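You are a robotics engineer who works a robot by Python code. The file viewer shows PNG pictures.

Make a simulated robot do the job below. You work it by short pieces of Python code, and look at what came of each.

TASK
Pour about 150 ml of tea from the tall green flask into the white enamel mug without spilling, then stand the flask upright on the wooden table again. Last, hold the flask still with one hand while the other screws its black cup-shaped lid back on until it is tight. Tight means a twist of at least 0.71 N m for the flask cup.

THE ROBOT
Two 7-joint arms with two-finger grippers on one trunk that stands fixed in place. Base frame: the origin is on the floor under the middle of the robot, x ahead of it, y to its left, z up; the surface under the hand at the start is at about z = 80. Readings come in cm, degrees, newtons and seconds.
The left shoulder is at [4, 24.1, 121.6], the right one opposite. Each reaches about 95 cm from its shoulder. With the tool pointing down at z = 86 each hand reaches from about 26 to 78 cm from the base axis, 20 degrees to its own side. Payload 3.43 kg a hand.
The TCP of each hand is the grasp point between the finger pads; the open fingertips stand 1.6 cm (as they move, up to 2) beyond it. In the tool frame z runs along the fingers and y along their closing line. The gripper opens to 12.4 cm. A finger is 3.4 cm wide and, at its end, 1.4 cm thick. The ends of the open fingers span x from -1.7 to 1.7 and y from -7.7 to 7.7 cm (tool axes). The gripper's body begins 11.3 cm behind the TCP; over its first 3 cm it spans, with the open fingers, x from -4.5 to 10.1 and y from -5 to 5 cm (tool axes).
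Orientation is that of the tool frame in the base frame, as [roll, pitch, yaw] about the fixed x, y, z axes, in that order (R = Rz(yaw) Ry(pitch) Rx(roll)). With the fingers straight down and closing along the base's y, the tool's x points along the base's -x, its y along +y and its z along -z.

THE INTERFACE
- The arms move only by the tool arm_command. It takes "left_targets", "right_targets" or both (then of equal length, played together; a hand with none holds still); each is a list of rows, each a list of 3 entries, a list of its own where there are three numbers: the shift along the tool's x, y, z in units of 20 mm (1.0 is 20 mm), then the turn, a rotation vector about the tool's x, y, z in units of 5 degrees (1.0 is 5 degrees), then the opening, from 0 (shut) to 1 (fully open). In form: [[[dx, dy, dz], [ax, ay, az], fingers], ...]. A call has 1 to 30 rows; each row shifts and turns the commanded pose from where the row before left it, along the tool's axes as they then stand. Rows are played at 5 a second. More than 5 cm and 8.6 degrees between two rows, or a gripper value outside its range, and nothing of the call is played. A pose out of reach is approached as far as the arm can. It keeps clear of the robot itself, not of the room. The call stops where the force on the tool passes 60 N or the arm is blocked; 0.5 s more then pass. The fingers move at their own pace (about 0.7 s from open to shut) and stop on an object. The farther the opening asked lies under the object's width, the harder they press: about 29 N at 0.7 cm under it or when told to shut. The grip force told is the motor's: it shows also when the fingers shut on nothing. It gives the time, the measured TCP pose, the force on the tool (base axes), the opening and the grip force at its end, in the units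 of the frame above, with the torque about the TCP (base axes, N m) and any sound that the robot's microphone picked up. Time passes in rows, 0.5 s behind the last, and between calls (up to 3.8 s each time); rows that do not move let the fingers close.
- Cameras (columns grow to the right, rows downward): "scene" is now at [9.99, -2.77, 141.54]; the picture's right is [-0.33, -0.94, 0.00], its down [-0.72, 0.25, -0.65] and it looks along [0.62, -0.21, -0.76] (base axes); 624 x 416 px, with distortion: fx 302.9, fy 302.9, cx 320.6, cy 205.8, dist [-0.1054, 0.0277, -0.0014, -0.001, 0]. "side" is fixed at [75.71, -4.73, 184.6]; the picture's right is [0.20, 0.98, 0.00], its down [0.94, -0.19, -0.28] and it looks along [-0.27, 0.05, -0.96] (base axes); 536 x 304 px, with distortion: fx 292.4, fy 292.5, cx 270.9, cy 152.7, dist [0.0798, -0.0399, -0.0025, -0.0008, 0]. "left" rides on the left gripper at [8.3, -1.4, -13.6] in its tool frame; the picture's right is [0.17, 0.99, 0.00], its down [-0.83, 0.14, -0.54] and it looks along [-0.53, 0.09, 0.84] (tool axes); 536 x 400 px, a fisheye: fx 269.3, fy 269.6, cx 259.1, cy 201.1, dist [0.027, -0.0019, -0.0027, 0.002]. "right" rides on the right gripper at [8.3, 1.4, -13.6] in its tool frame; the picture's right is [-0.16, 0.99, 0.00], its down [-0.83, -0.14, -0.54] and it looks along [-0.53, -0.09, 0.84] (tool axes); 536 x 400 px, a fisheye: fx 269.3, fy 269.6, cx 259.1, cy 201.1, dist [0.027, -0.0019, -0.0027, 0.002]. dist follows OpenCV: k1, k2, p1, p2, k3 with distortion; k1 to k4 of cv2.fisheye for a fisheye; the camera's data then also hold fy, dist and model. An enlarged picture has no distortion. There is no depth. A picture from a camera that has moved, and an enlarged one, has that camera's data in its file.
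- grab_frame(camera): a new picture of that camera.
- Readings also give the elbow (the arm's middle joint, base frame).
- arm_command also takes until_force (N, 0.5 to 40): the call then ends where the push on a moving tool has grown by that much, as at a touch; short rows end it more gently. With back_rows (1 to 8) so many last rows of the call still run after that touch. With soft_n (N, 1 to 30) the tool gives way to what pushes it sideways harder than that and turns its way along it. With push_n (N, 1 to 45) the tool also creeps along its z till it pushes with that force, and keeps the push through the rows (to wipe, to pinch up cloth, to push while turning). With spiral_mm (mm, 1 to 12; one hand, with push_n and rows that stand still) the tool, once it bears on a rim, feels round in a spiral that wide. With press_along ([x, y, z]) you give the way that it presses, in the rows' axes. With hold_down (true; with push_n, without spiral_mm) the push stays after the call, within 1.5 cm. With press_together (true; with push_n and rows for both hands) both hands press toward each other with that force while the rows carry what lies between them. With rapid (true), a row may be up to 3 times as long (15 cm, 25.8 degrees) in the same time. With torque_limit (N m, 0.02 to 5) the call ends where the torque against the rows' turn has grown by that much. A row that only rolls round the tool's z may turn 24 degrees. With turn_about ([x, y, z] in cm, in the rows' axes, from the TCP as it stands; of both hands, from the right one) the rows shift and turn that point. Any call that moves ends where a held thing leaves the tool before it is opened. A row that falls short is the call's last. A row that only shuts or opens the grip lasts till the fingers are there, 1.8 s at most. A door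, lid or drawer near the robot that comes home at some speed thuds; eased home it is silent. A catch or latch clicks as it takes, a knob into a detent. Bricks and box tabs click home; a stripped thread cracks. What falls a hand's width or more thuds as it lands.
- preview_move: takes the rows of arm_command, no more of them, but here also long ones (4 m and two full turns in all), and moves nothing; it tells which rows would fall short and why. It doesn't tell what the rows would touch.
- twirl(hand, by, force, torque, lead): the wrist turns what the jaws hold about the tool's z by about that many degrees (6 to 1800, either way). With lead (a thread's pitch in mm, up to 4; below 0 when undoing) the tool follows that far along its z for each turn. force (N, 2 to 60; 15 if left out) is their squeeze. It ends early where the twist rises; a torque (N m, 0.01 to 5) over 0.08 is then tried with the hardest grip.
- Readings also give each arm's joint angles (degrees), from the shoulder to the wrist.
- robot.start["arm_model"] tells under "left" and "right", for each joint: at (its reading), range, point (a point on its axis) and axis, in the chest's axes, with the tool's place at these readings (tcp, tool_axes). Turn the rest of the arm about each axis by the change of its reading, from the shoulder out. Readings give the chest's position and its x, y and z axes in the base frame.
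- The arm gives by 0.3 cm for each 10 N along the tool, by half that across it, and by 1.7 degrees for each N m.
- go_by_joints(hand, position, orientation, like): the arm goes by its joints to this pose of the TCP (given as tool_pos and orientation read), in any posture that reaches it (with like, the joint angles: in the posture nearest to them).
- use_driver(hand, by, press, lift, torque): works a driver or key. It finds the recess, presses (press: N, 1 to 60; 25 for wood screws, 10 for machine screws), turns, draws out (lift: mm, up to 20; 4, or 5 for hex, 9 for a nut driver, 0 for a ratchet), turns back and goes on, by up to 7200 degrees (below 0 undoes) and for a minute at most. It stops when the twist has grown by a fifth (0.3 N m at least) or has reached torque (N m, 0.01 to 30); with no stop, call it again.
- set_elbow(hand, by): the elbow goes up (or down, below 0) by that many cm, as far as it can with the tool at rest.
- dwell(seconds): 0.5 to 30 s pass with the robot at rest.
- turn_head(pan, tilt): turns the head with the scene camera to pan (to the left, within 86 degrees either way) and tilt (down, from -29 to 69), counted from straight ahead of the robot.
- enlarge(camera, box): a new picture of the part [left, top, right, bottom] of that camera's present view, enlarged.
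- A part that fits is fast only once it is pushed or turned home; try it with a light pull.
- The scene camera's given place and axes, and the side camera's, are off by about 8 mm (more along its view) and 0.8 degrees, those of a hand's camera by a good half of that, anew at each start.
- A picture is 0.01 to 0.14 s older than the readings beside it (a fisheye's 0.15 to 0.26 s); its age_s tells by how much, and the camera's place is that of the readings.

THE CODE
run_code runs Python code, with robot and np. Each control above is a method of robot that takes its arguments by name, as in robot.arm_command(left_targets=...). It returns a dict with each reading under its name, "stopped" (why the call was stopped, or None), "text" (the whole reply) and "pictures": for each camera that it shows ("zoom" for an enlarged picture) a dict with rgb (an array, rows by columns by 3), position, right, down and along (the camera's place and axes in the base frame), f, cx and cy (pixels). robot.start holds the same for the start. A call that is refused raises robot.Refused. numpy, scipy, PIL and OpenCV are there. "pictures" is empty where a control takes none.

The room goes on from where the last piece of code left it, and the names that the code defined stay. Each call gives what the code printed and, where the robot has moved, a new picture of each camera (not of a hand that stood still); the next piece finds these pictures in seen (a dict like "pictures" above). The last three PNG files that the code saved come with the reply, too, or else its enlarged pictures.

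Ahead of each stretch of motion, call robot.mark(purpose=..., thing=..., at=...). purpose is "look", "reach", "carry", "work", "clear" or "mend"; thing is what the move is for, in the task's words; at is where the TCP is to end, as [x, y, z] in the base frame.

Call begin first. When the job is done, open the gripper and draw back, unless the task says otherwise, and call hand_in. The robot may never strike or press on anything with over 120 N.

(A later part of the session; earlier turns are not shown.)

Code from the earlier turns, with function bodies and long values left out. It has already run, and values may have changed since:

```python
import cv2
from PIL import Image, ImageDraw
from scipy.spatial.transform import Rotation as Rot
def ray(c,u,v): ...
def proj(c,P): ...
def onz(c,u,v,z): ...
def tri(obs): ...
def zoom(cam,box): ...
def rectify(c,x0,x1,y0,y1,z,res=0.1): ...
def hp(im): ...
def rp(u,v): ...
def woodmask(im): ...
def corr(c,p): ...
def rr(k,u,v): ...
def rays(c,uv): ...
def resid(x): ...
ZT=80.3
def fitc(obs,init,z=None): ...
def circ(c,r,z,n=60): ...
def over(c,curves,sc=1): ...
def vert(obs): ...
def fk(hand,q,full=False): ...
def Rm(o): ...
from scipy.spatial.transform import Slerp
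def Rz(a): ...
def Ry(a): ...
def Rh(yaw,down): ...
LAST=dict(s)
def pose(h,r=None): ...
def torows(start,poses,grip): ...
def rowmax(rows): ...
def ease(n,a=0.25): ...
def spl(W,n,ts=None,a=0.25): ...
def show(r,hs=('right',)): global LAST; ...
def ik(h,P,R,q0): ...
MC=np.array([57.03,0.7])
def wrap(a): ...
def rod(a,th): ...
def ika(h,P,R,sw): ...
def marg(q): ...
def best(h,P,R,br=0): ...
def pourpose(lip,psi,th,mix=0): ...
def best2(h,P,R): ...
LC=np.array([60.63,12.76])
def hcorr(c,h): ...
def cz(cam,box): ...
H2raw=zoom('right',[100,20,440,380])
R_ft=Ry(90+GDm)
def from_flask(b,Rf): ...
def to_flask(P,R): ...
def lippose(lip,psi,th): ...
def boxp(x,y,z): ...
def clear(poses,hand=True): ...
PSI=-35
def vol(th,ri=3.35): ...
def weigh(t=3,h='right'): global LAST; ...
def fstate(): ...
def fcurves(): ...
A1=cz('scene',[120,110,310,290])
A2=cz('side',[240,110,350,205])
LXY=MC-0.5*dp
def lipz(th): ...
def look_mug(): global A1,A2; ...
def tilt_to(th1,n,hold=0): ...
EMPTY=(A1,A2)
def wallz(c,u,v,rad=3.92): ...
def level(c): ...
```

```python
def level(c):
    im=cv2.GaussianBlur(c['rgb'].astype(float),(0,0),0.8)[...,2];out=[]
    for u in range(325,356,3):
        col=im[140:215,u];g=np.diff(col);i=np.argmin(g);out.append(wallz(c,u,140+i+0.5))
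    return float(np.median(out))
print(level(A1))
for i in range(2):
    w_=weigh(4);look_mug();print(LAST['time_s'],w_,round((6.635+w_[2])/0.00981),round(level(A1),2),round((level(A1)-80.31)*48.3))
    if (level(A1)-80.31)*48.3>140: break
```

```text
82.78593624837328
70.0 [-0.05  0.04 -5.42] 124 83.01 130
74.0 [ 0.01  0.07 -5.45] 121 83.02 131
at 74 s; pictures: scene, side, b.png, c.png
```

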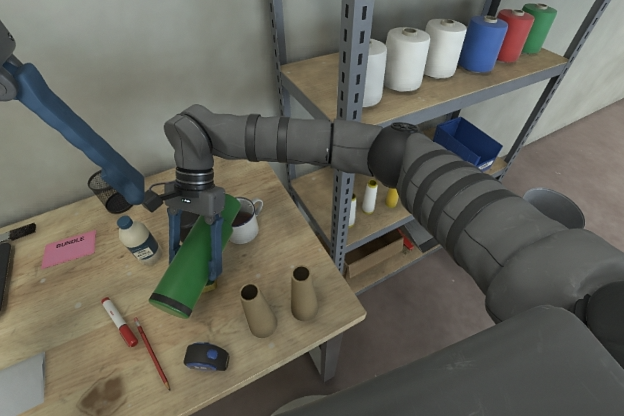

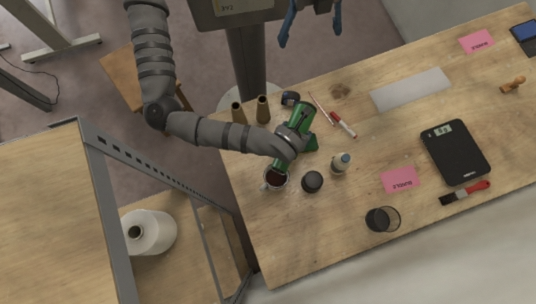

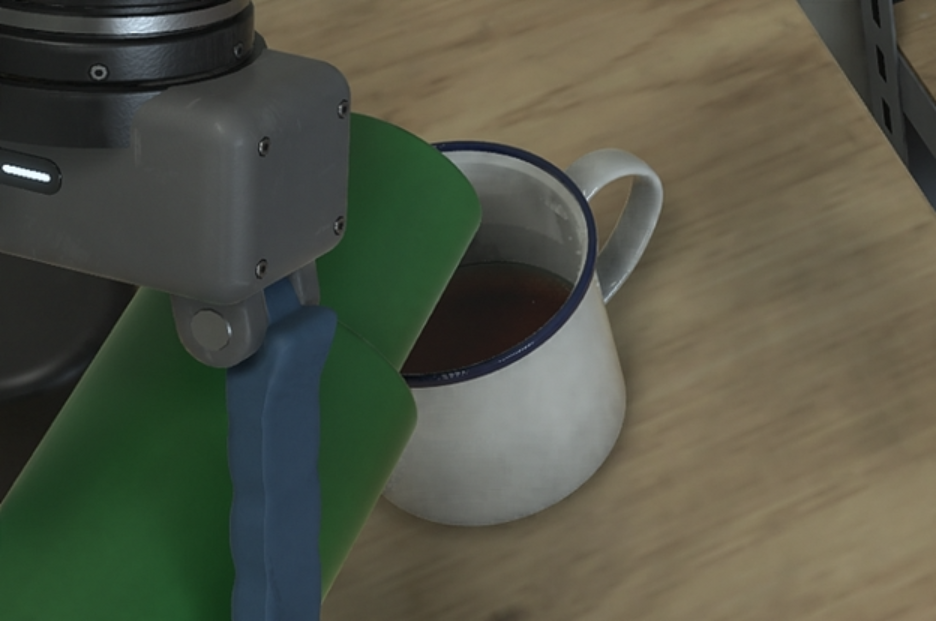

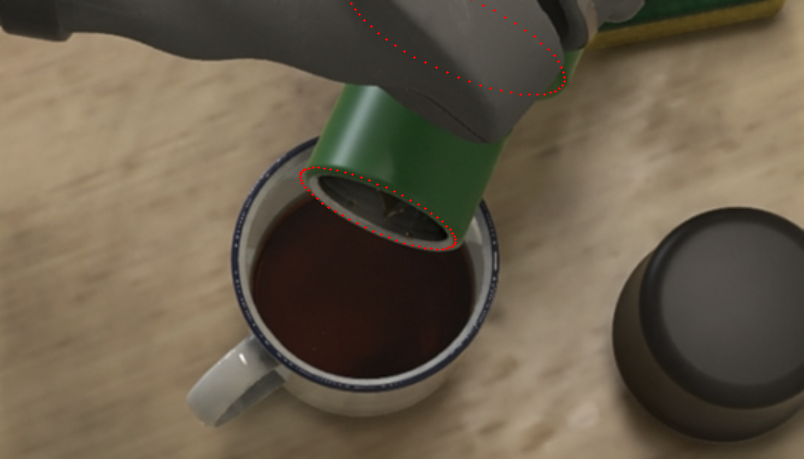

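```python
l0,ps0,th0=fstate();p,R=pose('right');axv=Rz(PSI)[:,1]
PP=[]
for e in ease(5,0.35):
    D=rod(axv,0.72*e);PP.append((l0+D@(p-l0),D@R))
r=robot.arm_command(right_targets=torows((p,R),PP,0.3));show(r);print(fstate())
prev=83.02
for i in range(8):
    w_=weigh(1.5);A1=cz('scene',[195,180,285,255]);lv=level(A1);print(LAST['time_s'],w_,round((6.635+w_[2])/0.00981),round(lv,2),round((lv-80.31)*48.3))
    if lv>83.6:
        tilt_to(78,6);break
    if i>2 and lv-prev<0.01:break
    prev=lv
look_mug()
```

```text
t 75.3 stopped None
right {'tool_pos': [43.95, 9.99, 91.2], 'orientation': [-180.0, -31.7, 144.8], 'wrist_force': [-0.7, 0.6, -6.1], 'torque': [0.0, 0.01, -0.02], 'width': 7.28, 'gripper_force': 28.6, 'joint angles': [72.9, 9.6, -80.6, 79.3, -109.4, 103.7, -109.9], 'elbow': [39.28, -27.03, 111.09], "joints allow a turn about the tool's z of": [300.0, -60.0]}
(array([56.59,  1.07, 90.04]), np.float64(-35.19999999999998), np.float64(87.00000000000001))
76.9 [-0.39 -0.1  -5.52] 114 83.2 139
78.5 [-0.12 -0.09 -4.97] 170 83.3 145
80.2 [-0.07 -0.14 -5.26] 140 83.41 150
81.9 [ 0.04  0.12 -5.3 ] 136 83.5 154
83.5 [-0.2   0.24 -5.34] 132 83.57 157
85.2 [ 0.03 -0.05 -5.01] 166 83.6 159
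86.8 [-0.03  0.07 -5.26] 140 83.6 159
t 88.4 stopped None
right {'tool_pos': [43.9, 9.6, 90.48], 'orientation': [-179.7, -22.7, 145.0], 'wrist_force': [0.2, 0.7, -5.6], 'torque': [-0.01, -0.05, -0.02], 'width': 7.28, 'gripper_force': 28.3, 'joint angles': [74.7, 8.9, -82.9, 83.9, -116.4, 103.7, -104.0], 'elbow': [39.81, -27.05, 112.11], "joints allow a turn about the tool's z of": [300.0, -70.0]}
(array([56.59,  0.76, 91.75]), np.float64(-34.825401530711034), np.float64(78.00042169070132))
at 89 s; pictures: scene, right, side, b.png, c.png
```

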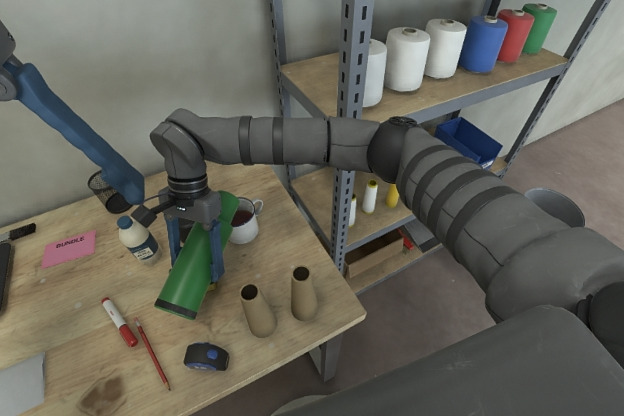

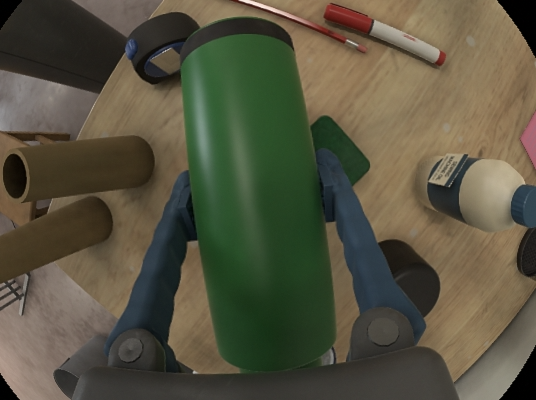

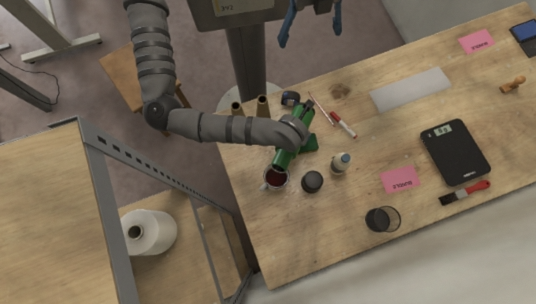

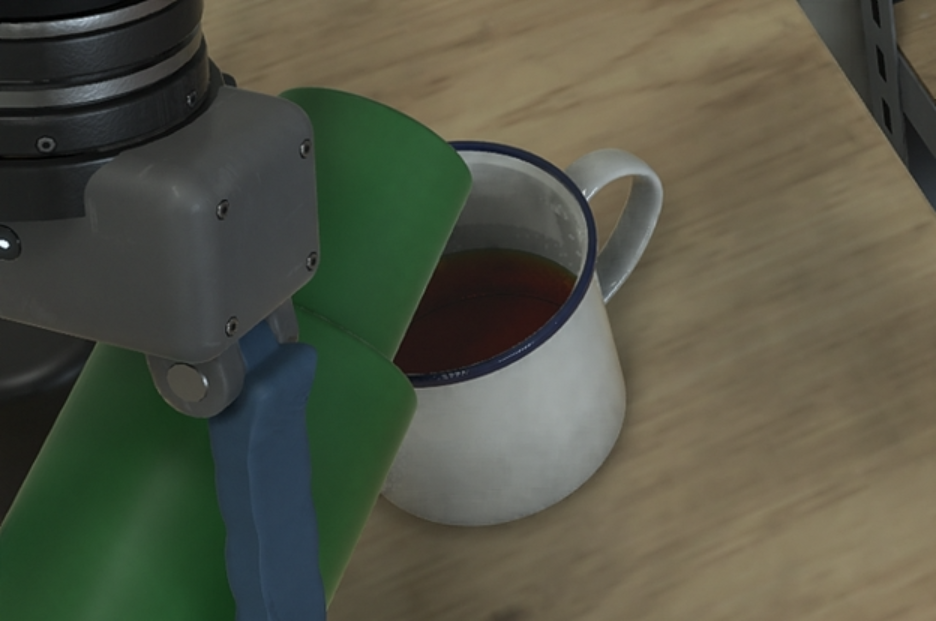

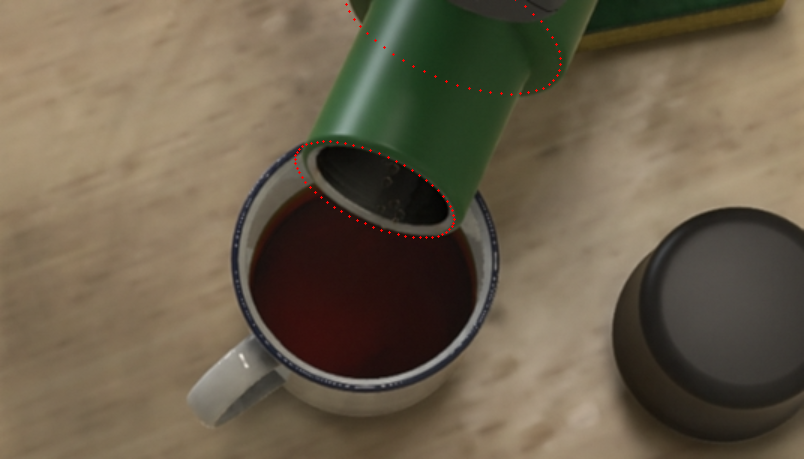

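```python
w_=weigh(10);print(w_,(6.635+w_[2])/0.00981,level(A1));W1=-w_[2]
p,R=pose('right');l0,ps0,th0=fstate()
SD=np.array([48.3,-7.0]);SY=60
Psd,Rsd=from_flask([*SD,ZT+1.0],Rz(SY))
W=spl([[*p,ps0,th0],[45.3,8.9,93.6,-34,62],[48.3,4.8,98.3,-14,45],[49.6,-1.2,100,16,31],[48.9,-5.8,97.8,45,13],[*Psd,SY,0]],30,ts=[0,0.17,0.38,0.58,0.79,1],a=0.2)
P5=[(w[:3],Rz(w[3])@Ry(w[4])@R_ft) for w in W]
rows=torows((p,R),P5,0.3);print(rowmax(rows));print(clear(P5))
lp,lR=pose('left');LF=np.array([[0,y,z] for y in(-7,7) for z in(1.6,-3,-8)])@lR.T+lp
print('wrist to left fingers',min(np.linalg.norm(LF-(P-24.5*R_[:,2]),axis=1).min() for P,R_ in P5))
np.set_printoptions(precision=0)
for P,R_ in P5[8::3]: print(P,best2('right',P,R_))
np.set_printoptions(precision=2)
print(robot.preview_move(right_targets=rows)['text'])
print(robot.preview_move(right_targets=torows((p,R),P5[1:]+[(Psd-[0,0,2],Rsd)],0.3))['text'])
```

```text
[ 0.01  0.03 -5.13] 153.41488277268093 83.64212450580379
(np.float64(1.45), np.float64(6.88), 30)
{'mug': (2.0, 0), 'handle': (5.7, 29), 'lid': (7.0, 0), 'bottle': (9.6, 6), 'sponge': (2.9, 0), 'cone1': (4.5, 12), 'cone2': (4.2, 26), 'tape': (1.6, 0), 'post': (11.8, 29), 'table': (1.0, 29)}
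wrist to left fingers 11.357006379844853
[47.  7. 96.] (30, 90, array([  89.,    7.,  -91.,   93., -127.,  109., -101.]))
[48.  5. 98.] (33, 95, array([  94.,   10.,  -93.,  100., -131.,  108., -111.]))
[ 49.   1. 100.] (33, 105, array([ 103.,   17., -102.,  111., -128.,   93., -116.]))
[ 50.  -2. 100.] (22, 95, array([  95.,   30.,  -95.,  122., -142.,   92., -133.]))
[49. -5. 99.] (13, 85, array([  80.,   44.,  -86.,  131., -149.,   80., -150.]))
[49. -6. 96.] (13, 90, array([  79.,   54.,  -93.,  131., -145.,   54., -154.]))
[49. -7. 93.] (17, 100, array([  84.,   56., -109.,  127., -147.,   29., -147.]))
[48. -7. 91.] (16, 100, array([  80.,   57., -108.,  124., -148.,   23., -149.]))
every row is in reach
every row is in reach
at 99 s; pictures: scene, side
```

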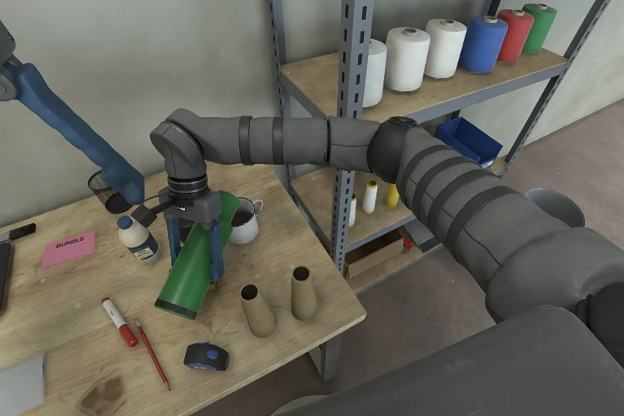

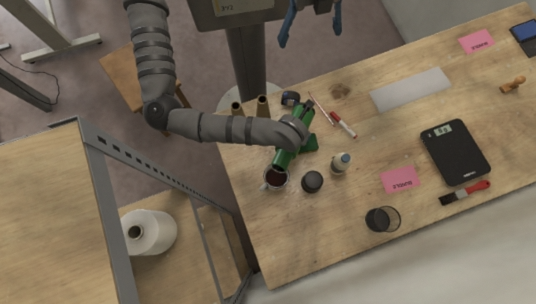

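```python
robot.mark(purpose='carry',thing='tall green flask, upright on the wooden table',at=(Psd-[0,0,1]).round(1).tolist())
r=robot.arm_command(right_targets=rows);show(r);print(Psd,to_flask(*pose('right')))
H3raw=zoom('right',[100,20,440,380]);A1=cz('scene',[190,130,350,300]);A2=cz('side',[215,115,300,195])
Image.fromarray(np.hstack([H2raw['rgb'],H3raw['rgb']])).save('a.png');Image.fromarray(over(A1,fcurves(),1.5)).save('b.png');Image.fromarray(over(A2,fcurves(),2)).save('c.png')
```

```text
t 105.5 stopped None
right {'tool_pos': [48.65, -6.66, 90.91], 'orientation': [179.4, 55.2, -120.6], 'wrist_force': [0.3, 0.4, -4.2], 'torque': [-0.01, -0.02, 0.03], 'width': 7.28, 'gripper_force': 29.2, 'joint angles': [75.5, 56.8, -103.3, 124.1, -143.8, 24.7, -155.0], 'elbow': [25.53, -53.08, 115.11], "joints allow a turn about the tool's z of": [360.0, -40.0]}
[48.49 -6.67 90.96] (array([48.4 , -6.97, 81.25]), array([[ 0.5 , -0.87,  0.01],
       [ 0.87,  0.5 , -0.  ],
       [-0.  ,  0.01,  1.  ]]))
at 106 s; pictures: scene, right, side, a.png, b.png, c.png
```

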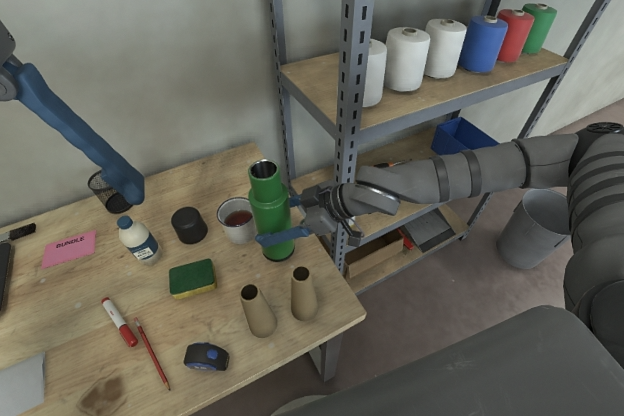

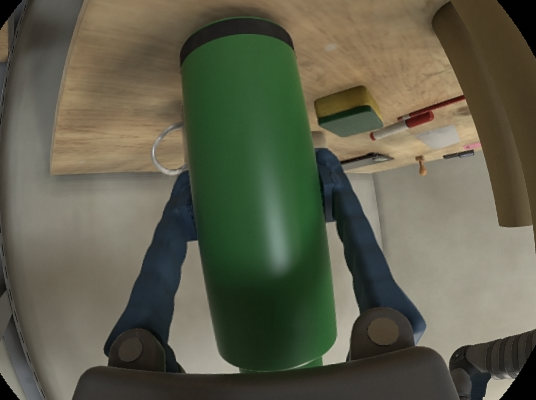

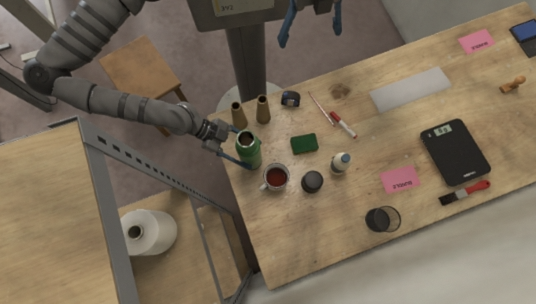

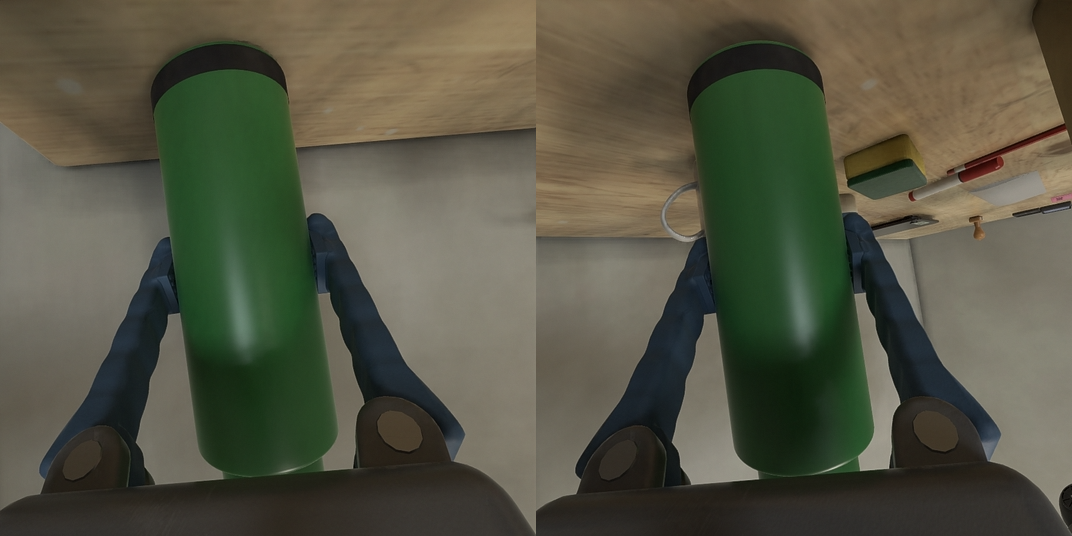

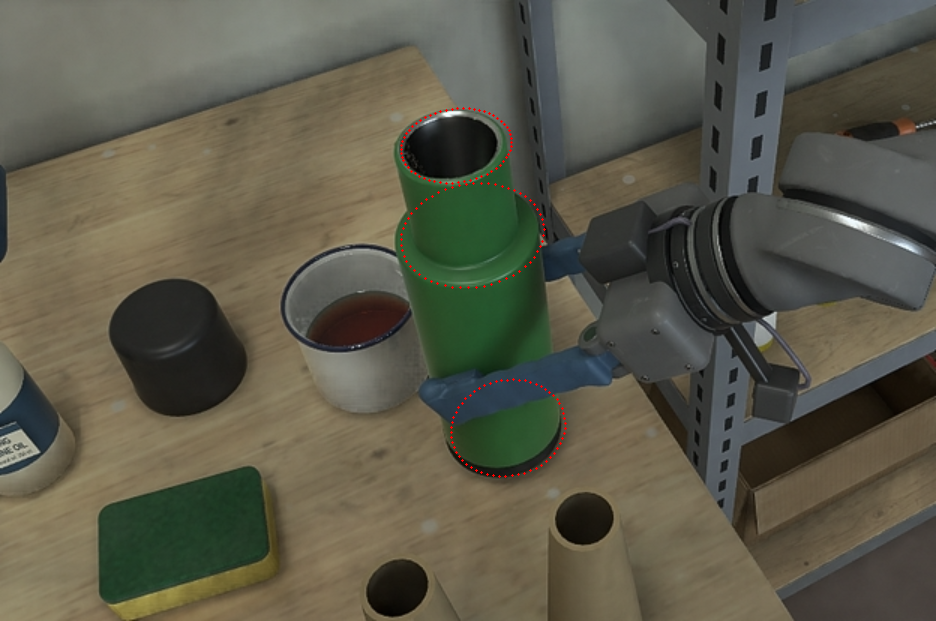

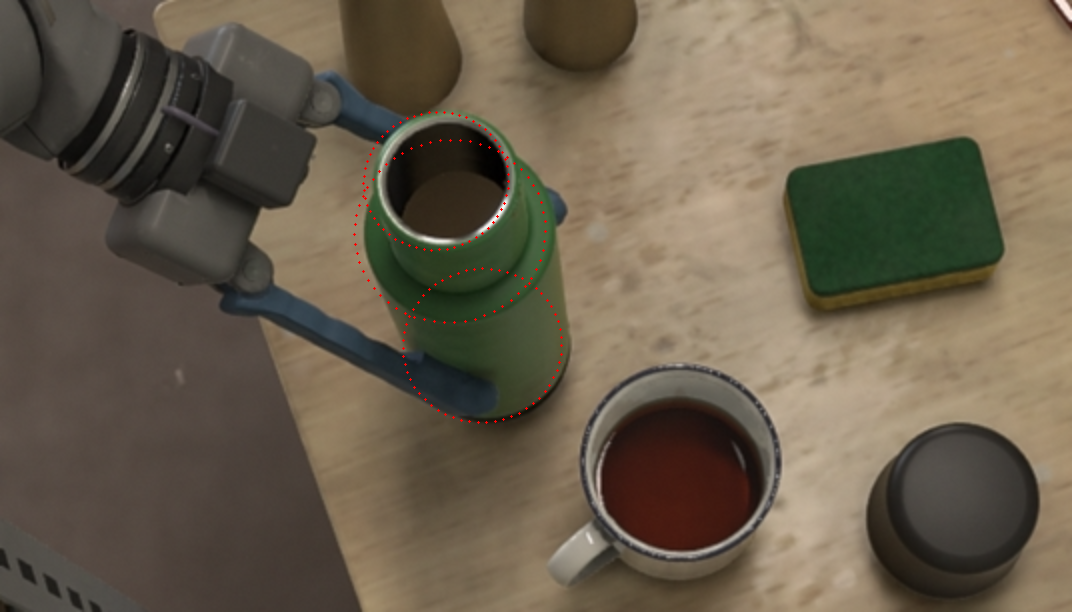

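```python
p,R=pose('right');sl=Slerp([0,1],Rot.from_matrix([R,Rsd]))
dz=np.cumsum([0.25,0.25,0.2,0.12,0.1,0.1,0.1,0.1,0.1,0.1,0.1])
PP=[(p-[0,0,d],sl(min(1,(i+1)/3)).as_matrix()) for i,d in enumerate(dz)]
r=robot.arm_command(right_targets=torows((p,R),PP,0.3),until_force=5);show(r)
print(weigh(2),LAST['right_torque'],to_flask(*pose('right')),fstate())
A1=cz('scene',[240,145,300,205]);A2=cz('side',[225,120,275,175])
```

```text
t 107.6 stopped stopped in row 8 (right hand): the force on the tool changed by as much as was asked; the commanded pose now lies on the row's line, as far along as the tool got
right {'tool_pos': [48.64, -6.54, 90.02], 'orientation': [-179.8, 55.2, -119.9], 'wrist_force': [0.0, -0.7, -2.6], 'torque': [0.06, 0.01, 0.02], 'width': 7.28, 'gripper_force': 29.2, 'joint angles': [73.6, 56.5, -102.6, 123.5, -145.8, 24.4, -154.5], 'elbow': [25.62, -53.02, 114.52], "joints allow a turn about the tool's z of": [360.0, -40.0]}
{'stopped in row 8 (right hand)': "the force on the tool changed by as much as was asked; the commanded pose now lies on the row's line, as far along as the tool got"}
[-0.19 -0.37 -3.94] [0.03, 0.05, 0.04] (array([48.47, -6.87, 80.37]), array([[ 0.5 , -0.87, -0.  ],
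       [ 0.87,  0.5 ,  0.  ],
       [-0.  , -0.  ,  1.  ]])) (array([ 49.62,  -4.78, 105.42]), np.float64(108.76069466568818), np.float64(0.15164372589571917))
at 110 s; pictures: scene, right, side, 115_zoom.png, 116_zoom.png
```

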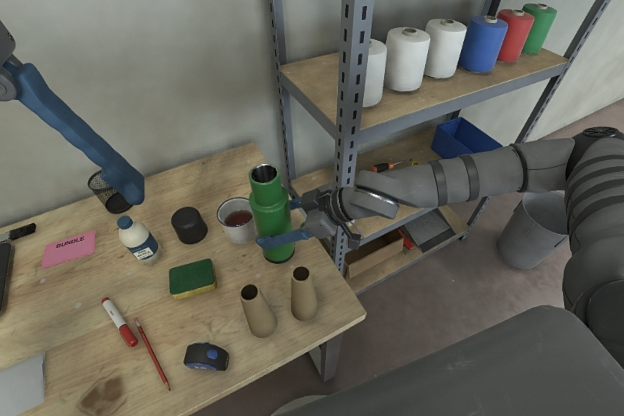

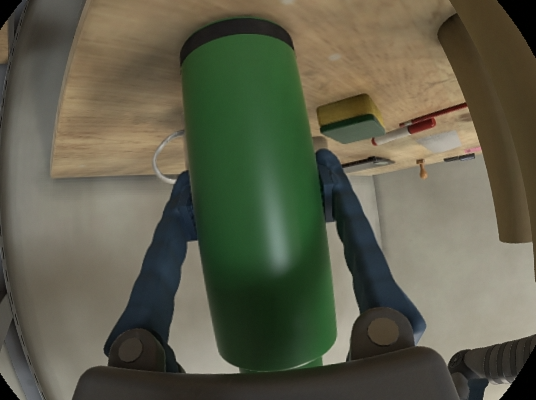

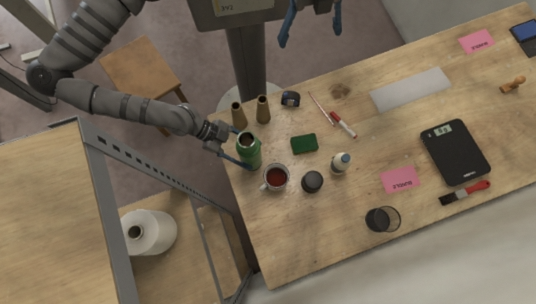

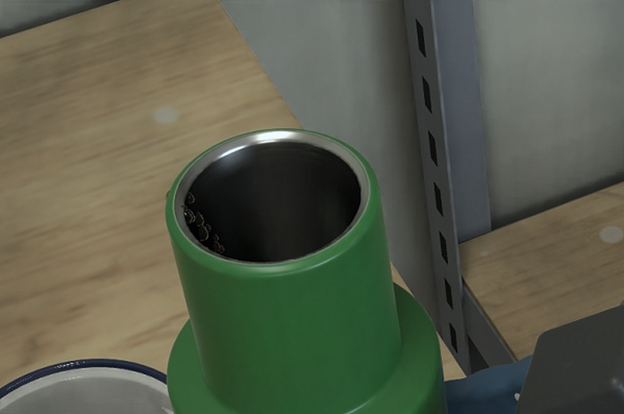

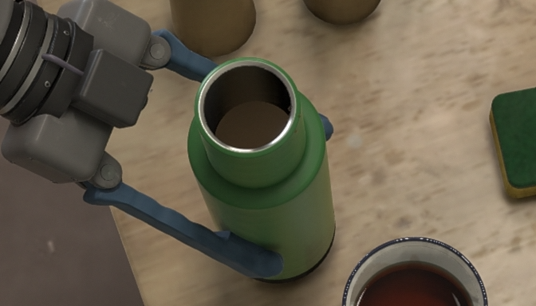

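```python
p,R=pose('right')
rows=torows((p,R),[(p-[0,0,0.09],R)]*4,[0.3,0.3,0.62,0.68])
r=robot.arm_command(right_targets=rows);show(r)
lp,lR=pose('left');LY=90;LZ=84.3
W=spl([[*lp,2.8],[50,13.5,111,55],[*LC,93,LY]],20)
PL=[(w[:3],Rh(w[3],90)) for w in W]
rows=torows((lp,lR),PL,np.linspace(1,0.82,20));print(rowmax(rows))
pv=robot.preview_move(left_targets=rows)['text'];print(pv)
if 'every row' in pv:
    robot.mark(purpose='reach',thing='black cup-shaped lid',at=[*LC.round(1).tolist(),LZ])
    r=robot.arm_command(left_targets=rows);show(r,('left','right'))
    HL1raw=zoom('left',[120,90,400,370]);A1=cz('scene',[130,130,310,280]);A2=cz('side',[225,120,345,205])
    cs=[circ(LC,3.77,ZT),circ(LC,3.4,86.06)]
    Image.fromarray(over(HL1raw,cs,1.5)).save('a.png');Image.fromarray(over(A1,cs+fcurves(),1.5)).save('b.png');Image.fromarray(over(A2,cs+fcurves(),2)).save('c.png')
```

```text
t 111.1 stopped None
right {'tool_pos': [48.67, -6.53, 89.83], 'orientation': [-179.0, 55.3, -119.3], 'wrist_force': [-0.3, -0.2, -0.4], 'mean force': [-0.08, -0.17, -0.75], 'torque': [0.02, 0.02, -0.01], 'width': 8.41, 'gripper_force': 0.0, 'joint angles': [73.1, 56.5, -102.2, 123.5, -146.8, 24.7, -154.3], 'elbow': [25.78, -53.04, 114.42], "joints allow a turn about the tool's z of": [360.0, -40.0]}
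(np.float64(2.86), np.float64(6.71), 20)
every row is in reach
t 115.7 stopped None
left {'tool_pos': [60.69, 12.84, 93.09], 'orientation': [-179.8, -0.1, -90.1], 'wrist_force': [-0.1, -0.1, -1.1], 'torque': [0.0, 0.01, 0.01], 'width': 10.19, 'gripper_force': 0.0, 'joint angles': [83.2, 26.2, -85.4, 79.1, -131.7, 109.8, -72.9], 'elbow': [38.11, 37.78, 117.79], "joints allow a turn about the tool's z of": [100.0, -260.0]}
right {'tool_pos': [48.68, -6.53, 89.83], 'orientation': [-179.0, 55.3, -119.3], 'wrist_force': [-0.4, 0.2, 0.9], 'torque': [-0.02, -0.02, -0.01], 'width': 8.41, 'gripper_force': 0.1, 'joint angles': [73.1, 56.5, -102.2, 123.5, -146.8, 24.7, -154.3], 'elbow': [25.78, -53.04, 114.42]}
at 116 s; pictures: scene, right, left, side, a.png, b.png, c.png
```

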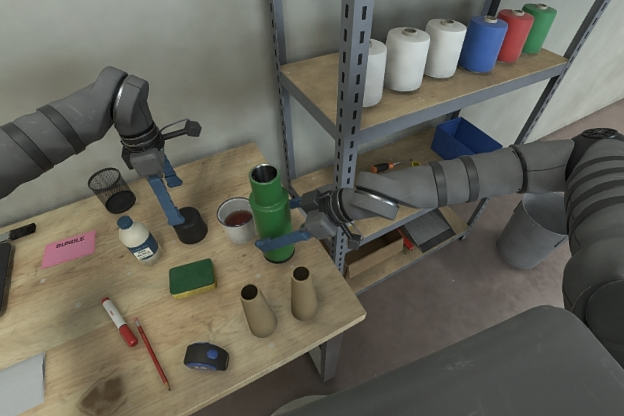

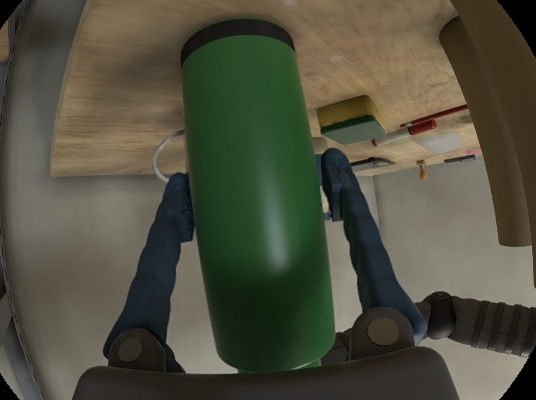

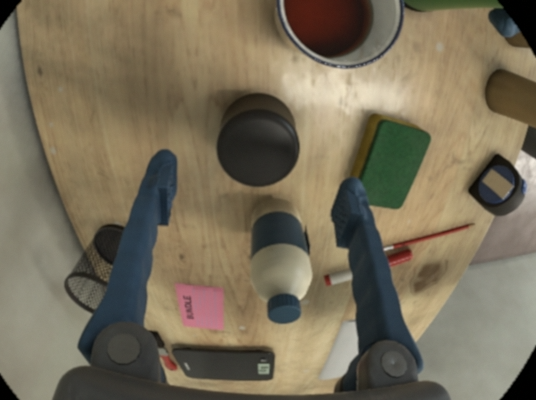

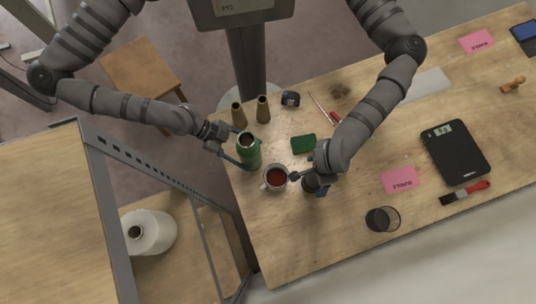

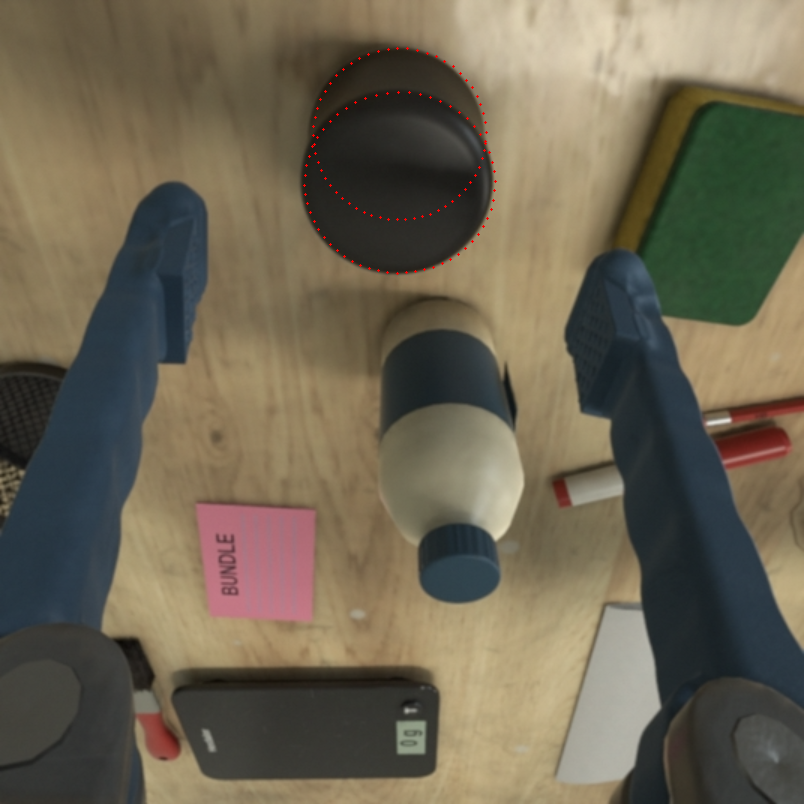

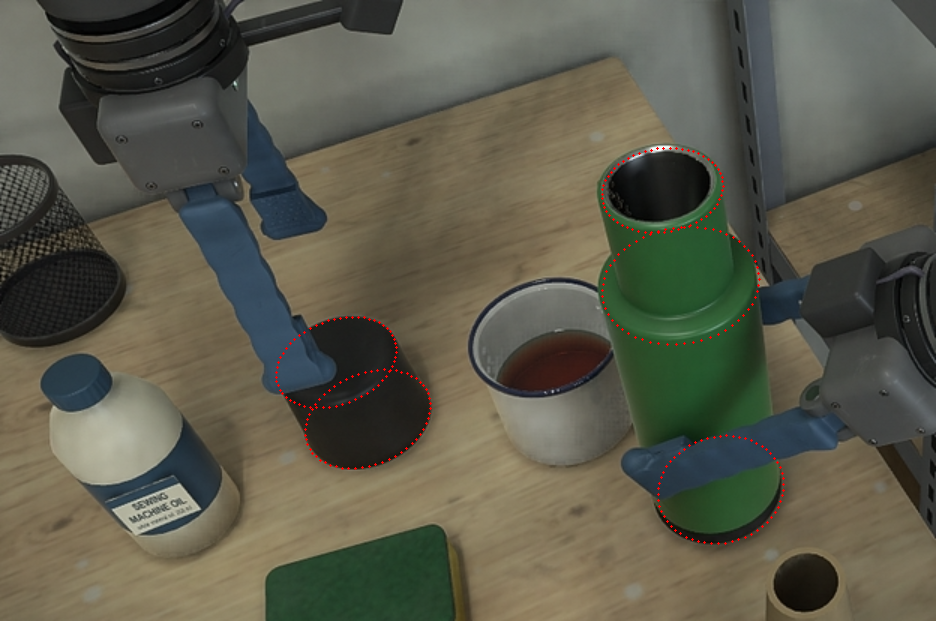

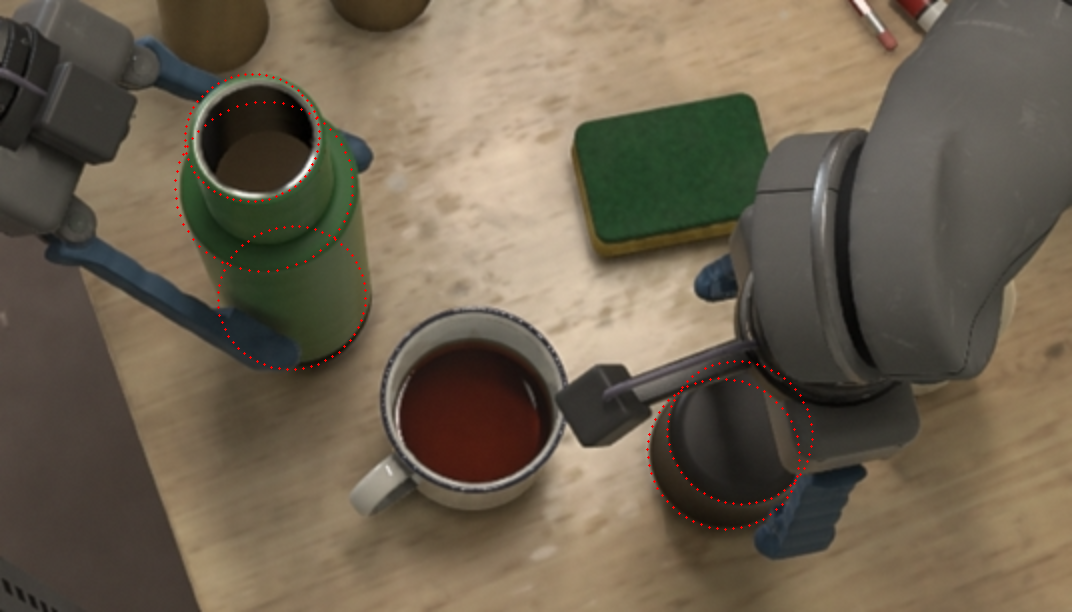

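```python
lp,lR=pose('left');Lg=np.r_[LC,LZ];RL=Rh(LY,90)
PL=[(lp+(Lg-lp)*e,RL) for e in ease(8,0.35)]
Z=[[0,0,0],[0,0,0]]
lrows=torows((lp,lR),PL,np.linspace(0.82,0.78,8))+[Z+[g] for g in(0.66,0.58,0.3,0.3)]
rrows=[Z+[0.68]]*8+[Z+[g] for g in(0.63,0.59,0.3,0.3)]
r=robot.arm_command(left_targets=lrows,right_targets=rrows);show(r,('left','right'))
HL2raw=zoom('left',[150,80,370,300]);A1=cz('scene',[130,130,310,280]);A2=cz('side',[225,120,345,205])
M1=cz('scene',[240,145,300,205]);M2=cz('side',[225,120,275,175])
cs=[circ(LC,3.77,ZT),circ(LC,3.4,86.06)]
Image.fromarray(over(HL2raw,cs,1.5)).save('a.png');Image.fromarray(over(M1,fcurves(),2)).save('b.png');Image.fromarray(over(M2,fcurves(),2)).save('c.png')
print(to_flask(*pose('right')))
```

```text
t 119.3 stopped None
left {'tool_pos': [60.62, 12.62, 84.2], 'orientation': [179.7, 0.0, -90.1], 'wrist_force': [-0.6, 0.5, 0.5], 'mean force': [-0.01, 0.05, 0.12], 'torque': [-0.01, -0.03, 0.04], 'width': 7.23, 'gripper_force': 27.4, 'joint angles': [74.4, 24.3, -85.3, 75.1, -134.9, 102.3, -71.1], 'elbow': [37.44, 36.49, 112.19], "joints allow a turn about the tool's z of": [110.0, -260.0]}
right {'tool_pos': [48.71, -6.56, 89.83], 'orientation': [-179.1, 55.3, -119.4], 'wrist_force': [0.7, 0.0, 0.1], 'mean force': [0.55, -0.3, 0.18], 'torque': [0.0, 0.0, 0.0], 'width': 7.27, 'gripper_force': 29.0, 'joint angles': [73.1, 56.5, -102.3, 123.5, -146.7, 24.6, -154.3], 'elbow': [25.78, -53.04, 114.42], "joints allow a turn about the tool's z of": [360.0, -40.0]}
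(array([48.59, -6.93, 80.17]), array([[ 0.5 , -0.86, -0.01],
       [ 0.86,  0.5 ,  0.  ],
       [ 0.  , -0.01,  1.  ]]))
at 119 s; pictures: scene, right, left, side, a.png, b.png, c.png
```

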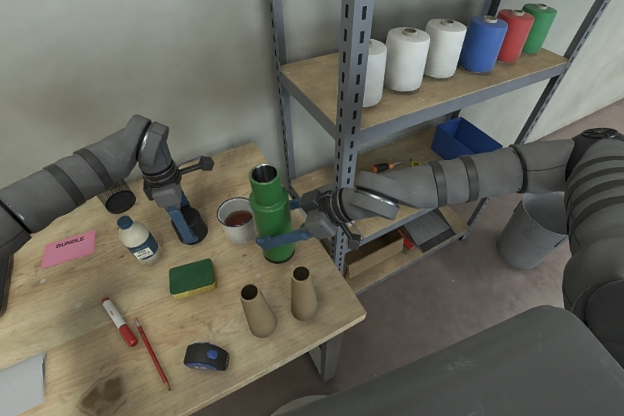

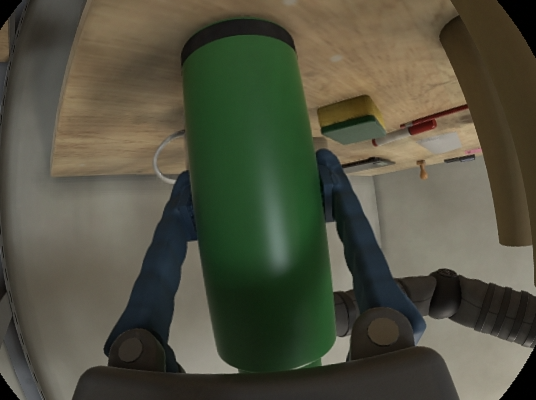

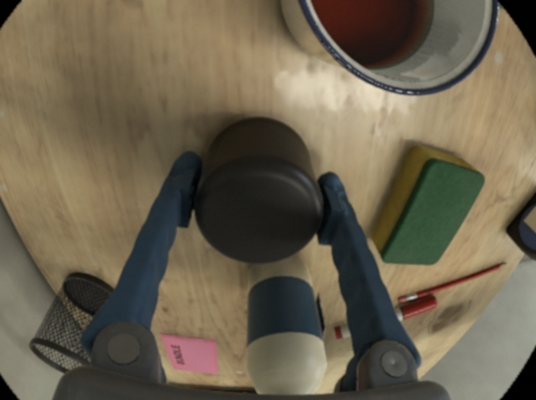

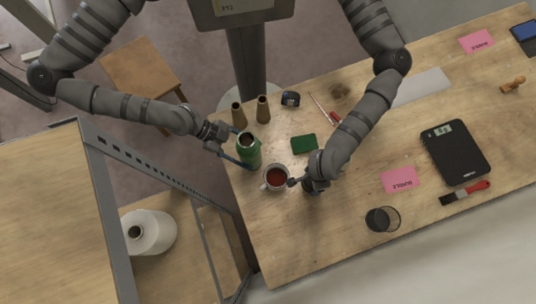

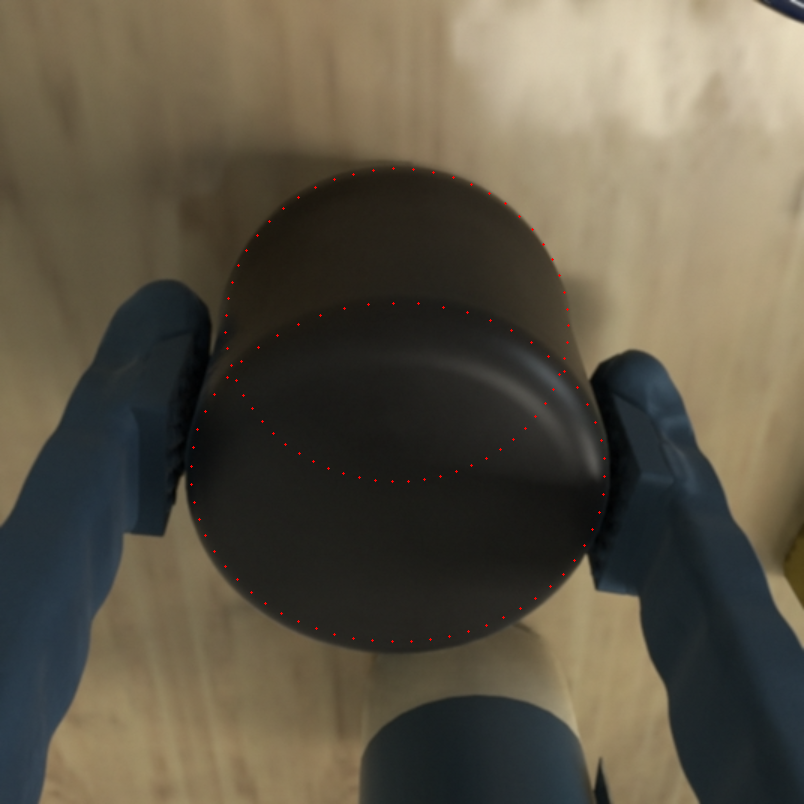

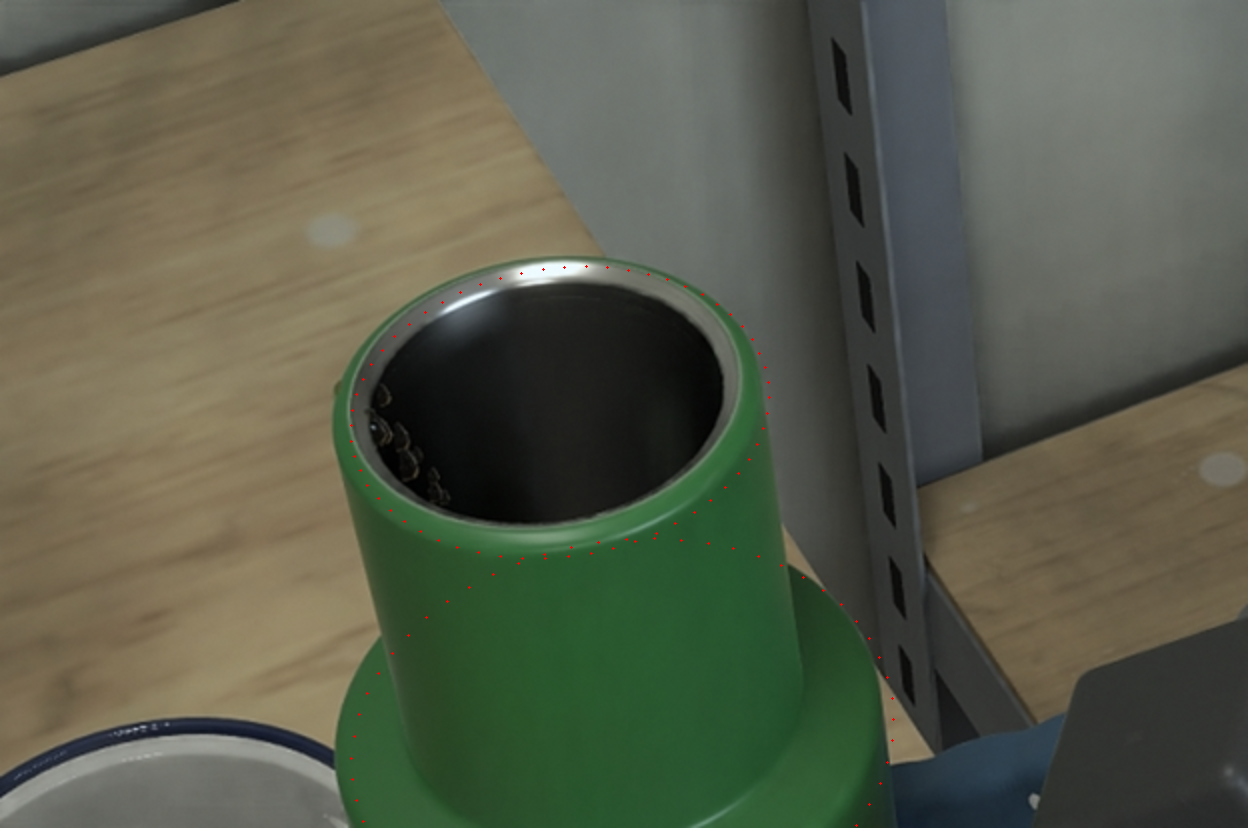

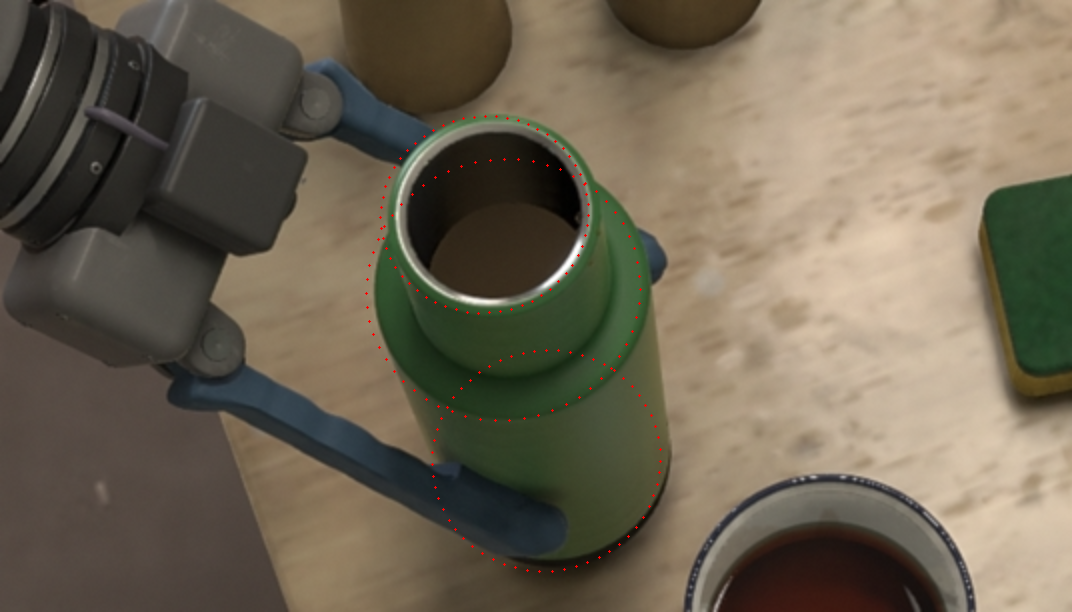

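```python
MO,e=tri([(M1,546/2-.25,402/2-.25),(M2,495/2-.25,214/2-.25)]);print(MO,e)
print(fitc([(M1,np.array([(370,415),(565,283),(724,385),(530,523)])/2),(M2,np.array([(407,214),(497,132),(582,214),(495,297)])/2)],[48,-7,2.2,105]))
lp,lR=pose('left');LID_t=lR.T@(np.r_[LC,ZT]-lp);print(LID_t)
Y1=265;R1=Rh(Y1,90);Pab=np.r_[MO[:2],106.8]-R1@np.array([-0.13,0,3.9])
W=spl([[*lp,LY],[60.2,12.2,95,112],[56,5.5,108.5,175],[50.8,-3,112.5,235],[*Pab,Y1]],30,ts=[0,0.27,0.57,0.82,1],a=0.2)
PL=[(w[:3],Rh(w[3],90)) for w in W]
rows=torows((lp,lR),PL,0.3);print(rowmax(rows))
print([(round(np.linalg.norm(P[:2]-MO[:2]),1),round(P[2]-3.9-MO[2],1)) for P,_ in PL[12:]])
print(robot.preview_move(left_targets=rows)['text'])
Pd=np.r_[Pab[:2],103.2]
print(robot.preview_move(left_targets=torows((lp,lR),PL[2::3]+[(Pd,Rh(y,90)) for y in range(Y1,-40,-25)],0.3))['text'])
```

```text
[ 48.48  -6.61 105.25] [0.05, 0.05]
(array([ 48.49,  -6.63,   2.22, 105.27]), np.float64(0.08))
[-0.14 -0.03  3.9 ]
(np.float64(2.31), np.float64(9.98), 30)
[(np.float64(19.2), np.float64(-6.6)), (np.float64(17.9), np.float64(-4.7)), (np.float64(16.6), np.float64(-2.9)), (np.float64(15.3), np.float64(-1.5)), (np.float64(14.0), np.float64(-0.5)), (np.float64(12.6), np.float64(0.4)), (np.float64(10.9), np.float64(1.3)), (np.float64(9.2), np.float64(2.1)), (np.float64(7.5), np.float64(2.7)), (np.float64(5.9), np.float64(3.1)), (np.float64(4.5), np.float64(3.3)), (np.float64(3.4), np.float64(3.3)), (np.float64(2.4), np.float64(3.1)), (np.float64(1.6), np.float64(2.8)), (np.float64(0.9), np.float64(2.3)), (np.float64(0.5), np.float64(1.9)), (np.float64(0.2), np.float64(1.7)), (np.float64(0.1), np.float64(1.5))]
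every row is in reach
every row is in reach
at 119 s; pictures: scene, side
```

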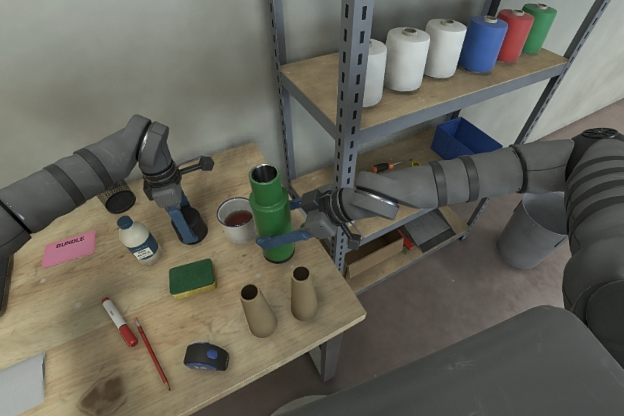

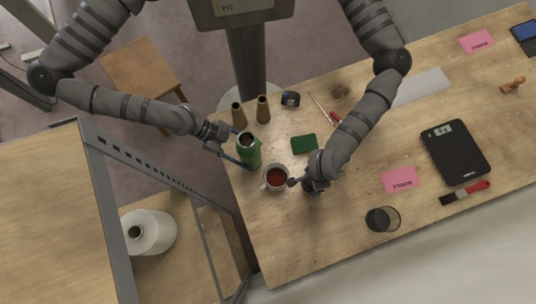

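```python
W=spl([[*lp,LY],[60.2,12.2,95,132],[56,5.5,108.5,187],[50.8,-3,112.3,233],[*Pab,Y1]],30,ts=[0,0.27,0.57,0.82,1],a=0.2)
PL=[(w[:3],Rh(w[3],90)) for w in W]
rows=torows((lp,lR),PL,0.3);print(rowmax(rows))
robot.mark(purpose='carry',thing='black cup-shaped lid onto the flask',at=[round(Pab[0],1),round(Pab[1],1),104.0])
r=robot.arm_command(left_targets=rows);show(r,('left','right'));print(Pab)
def lcurves():
    P,R=pose('left');return [circ([-0.13,0],r_,z)@R.T+P for r_,z in[(3.77,3.9),(3.45,-1.9)]]
HL3raw=zoom('left',[150,80,370,300]);M1=cz('scene',[225,125,305,205]);M2=cz('side',[220,110,280,175])
cs=[circ(MO,2.65,105.1),circ(MO,3.75,99)]
Image.fromarray(np.hstack([HL2raw['rgb'],over(HL3raw,cs+lcurves(),1)])).save('a.png');Image.fromarray(over(M1,cs+lcurves(),2)).save('b.png');Image.fromarray(over(M2,cs+lcurves(),2)).save('c.png')
```

```text
(np.float64(2.32), np.float64(7.34), 30)
t 125.7 stopped None
left {'tool_pos': [48.49, -6.54, 110.51], 'orientation': [179.9, -0.1, 85.1], 'wrist_force': [-1.0, 0.7, 0.7], 'torque': [0.03, -0.04, 0.04], 'width': 7.23, 'gripper_force': 27.5, 'joint angles': [95.6, 5.6, -75.3, 85.7, -135.2, 133.9, 116.8], 'elbow': [40.37, 24.77, 125.97], "joints allow a turn about the tool's z of": [300.0, -70.0]}
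right {'tool_pos': [48.71, -6.55, 89.83], 'orientation': [-179.1, 55.3, -119.4], 'wrist_force': [0.3, -0.7, 0.0], 'torque': [-0.01, 0.05, -0.07], 'width': 7.27, 'gripper_force': 29.1, 'joint angles': [73.1, 56.5, -102.2, 123.5, -146.8, 24.6, -154.3], 'elbow': [25.78, -53.04, 114.42]}
[ 48.49  -6.48 110.7 ]
at 126 s; pictures: scene, left, side, a.png, b.png, c.png
```

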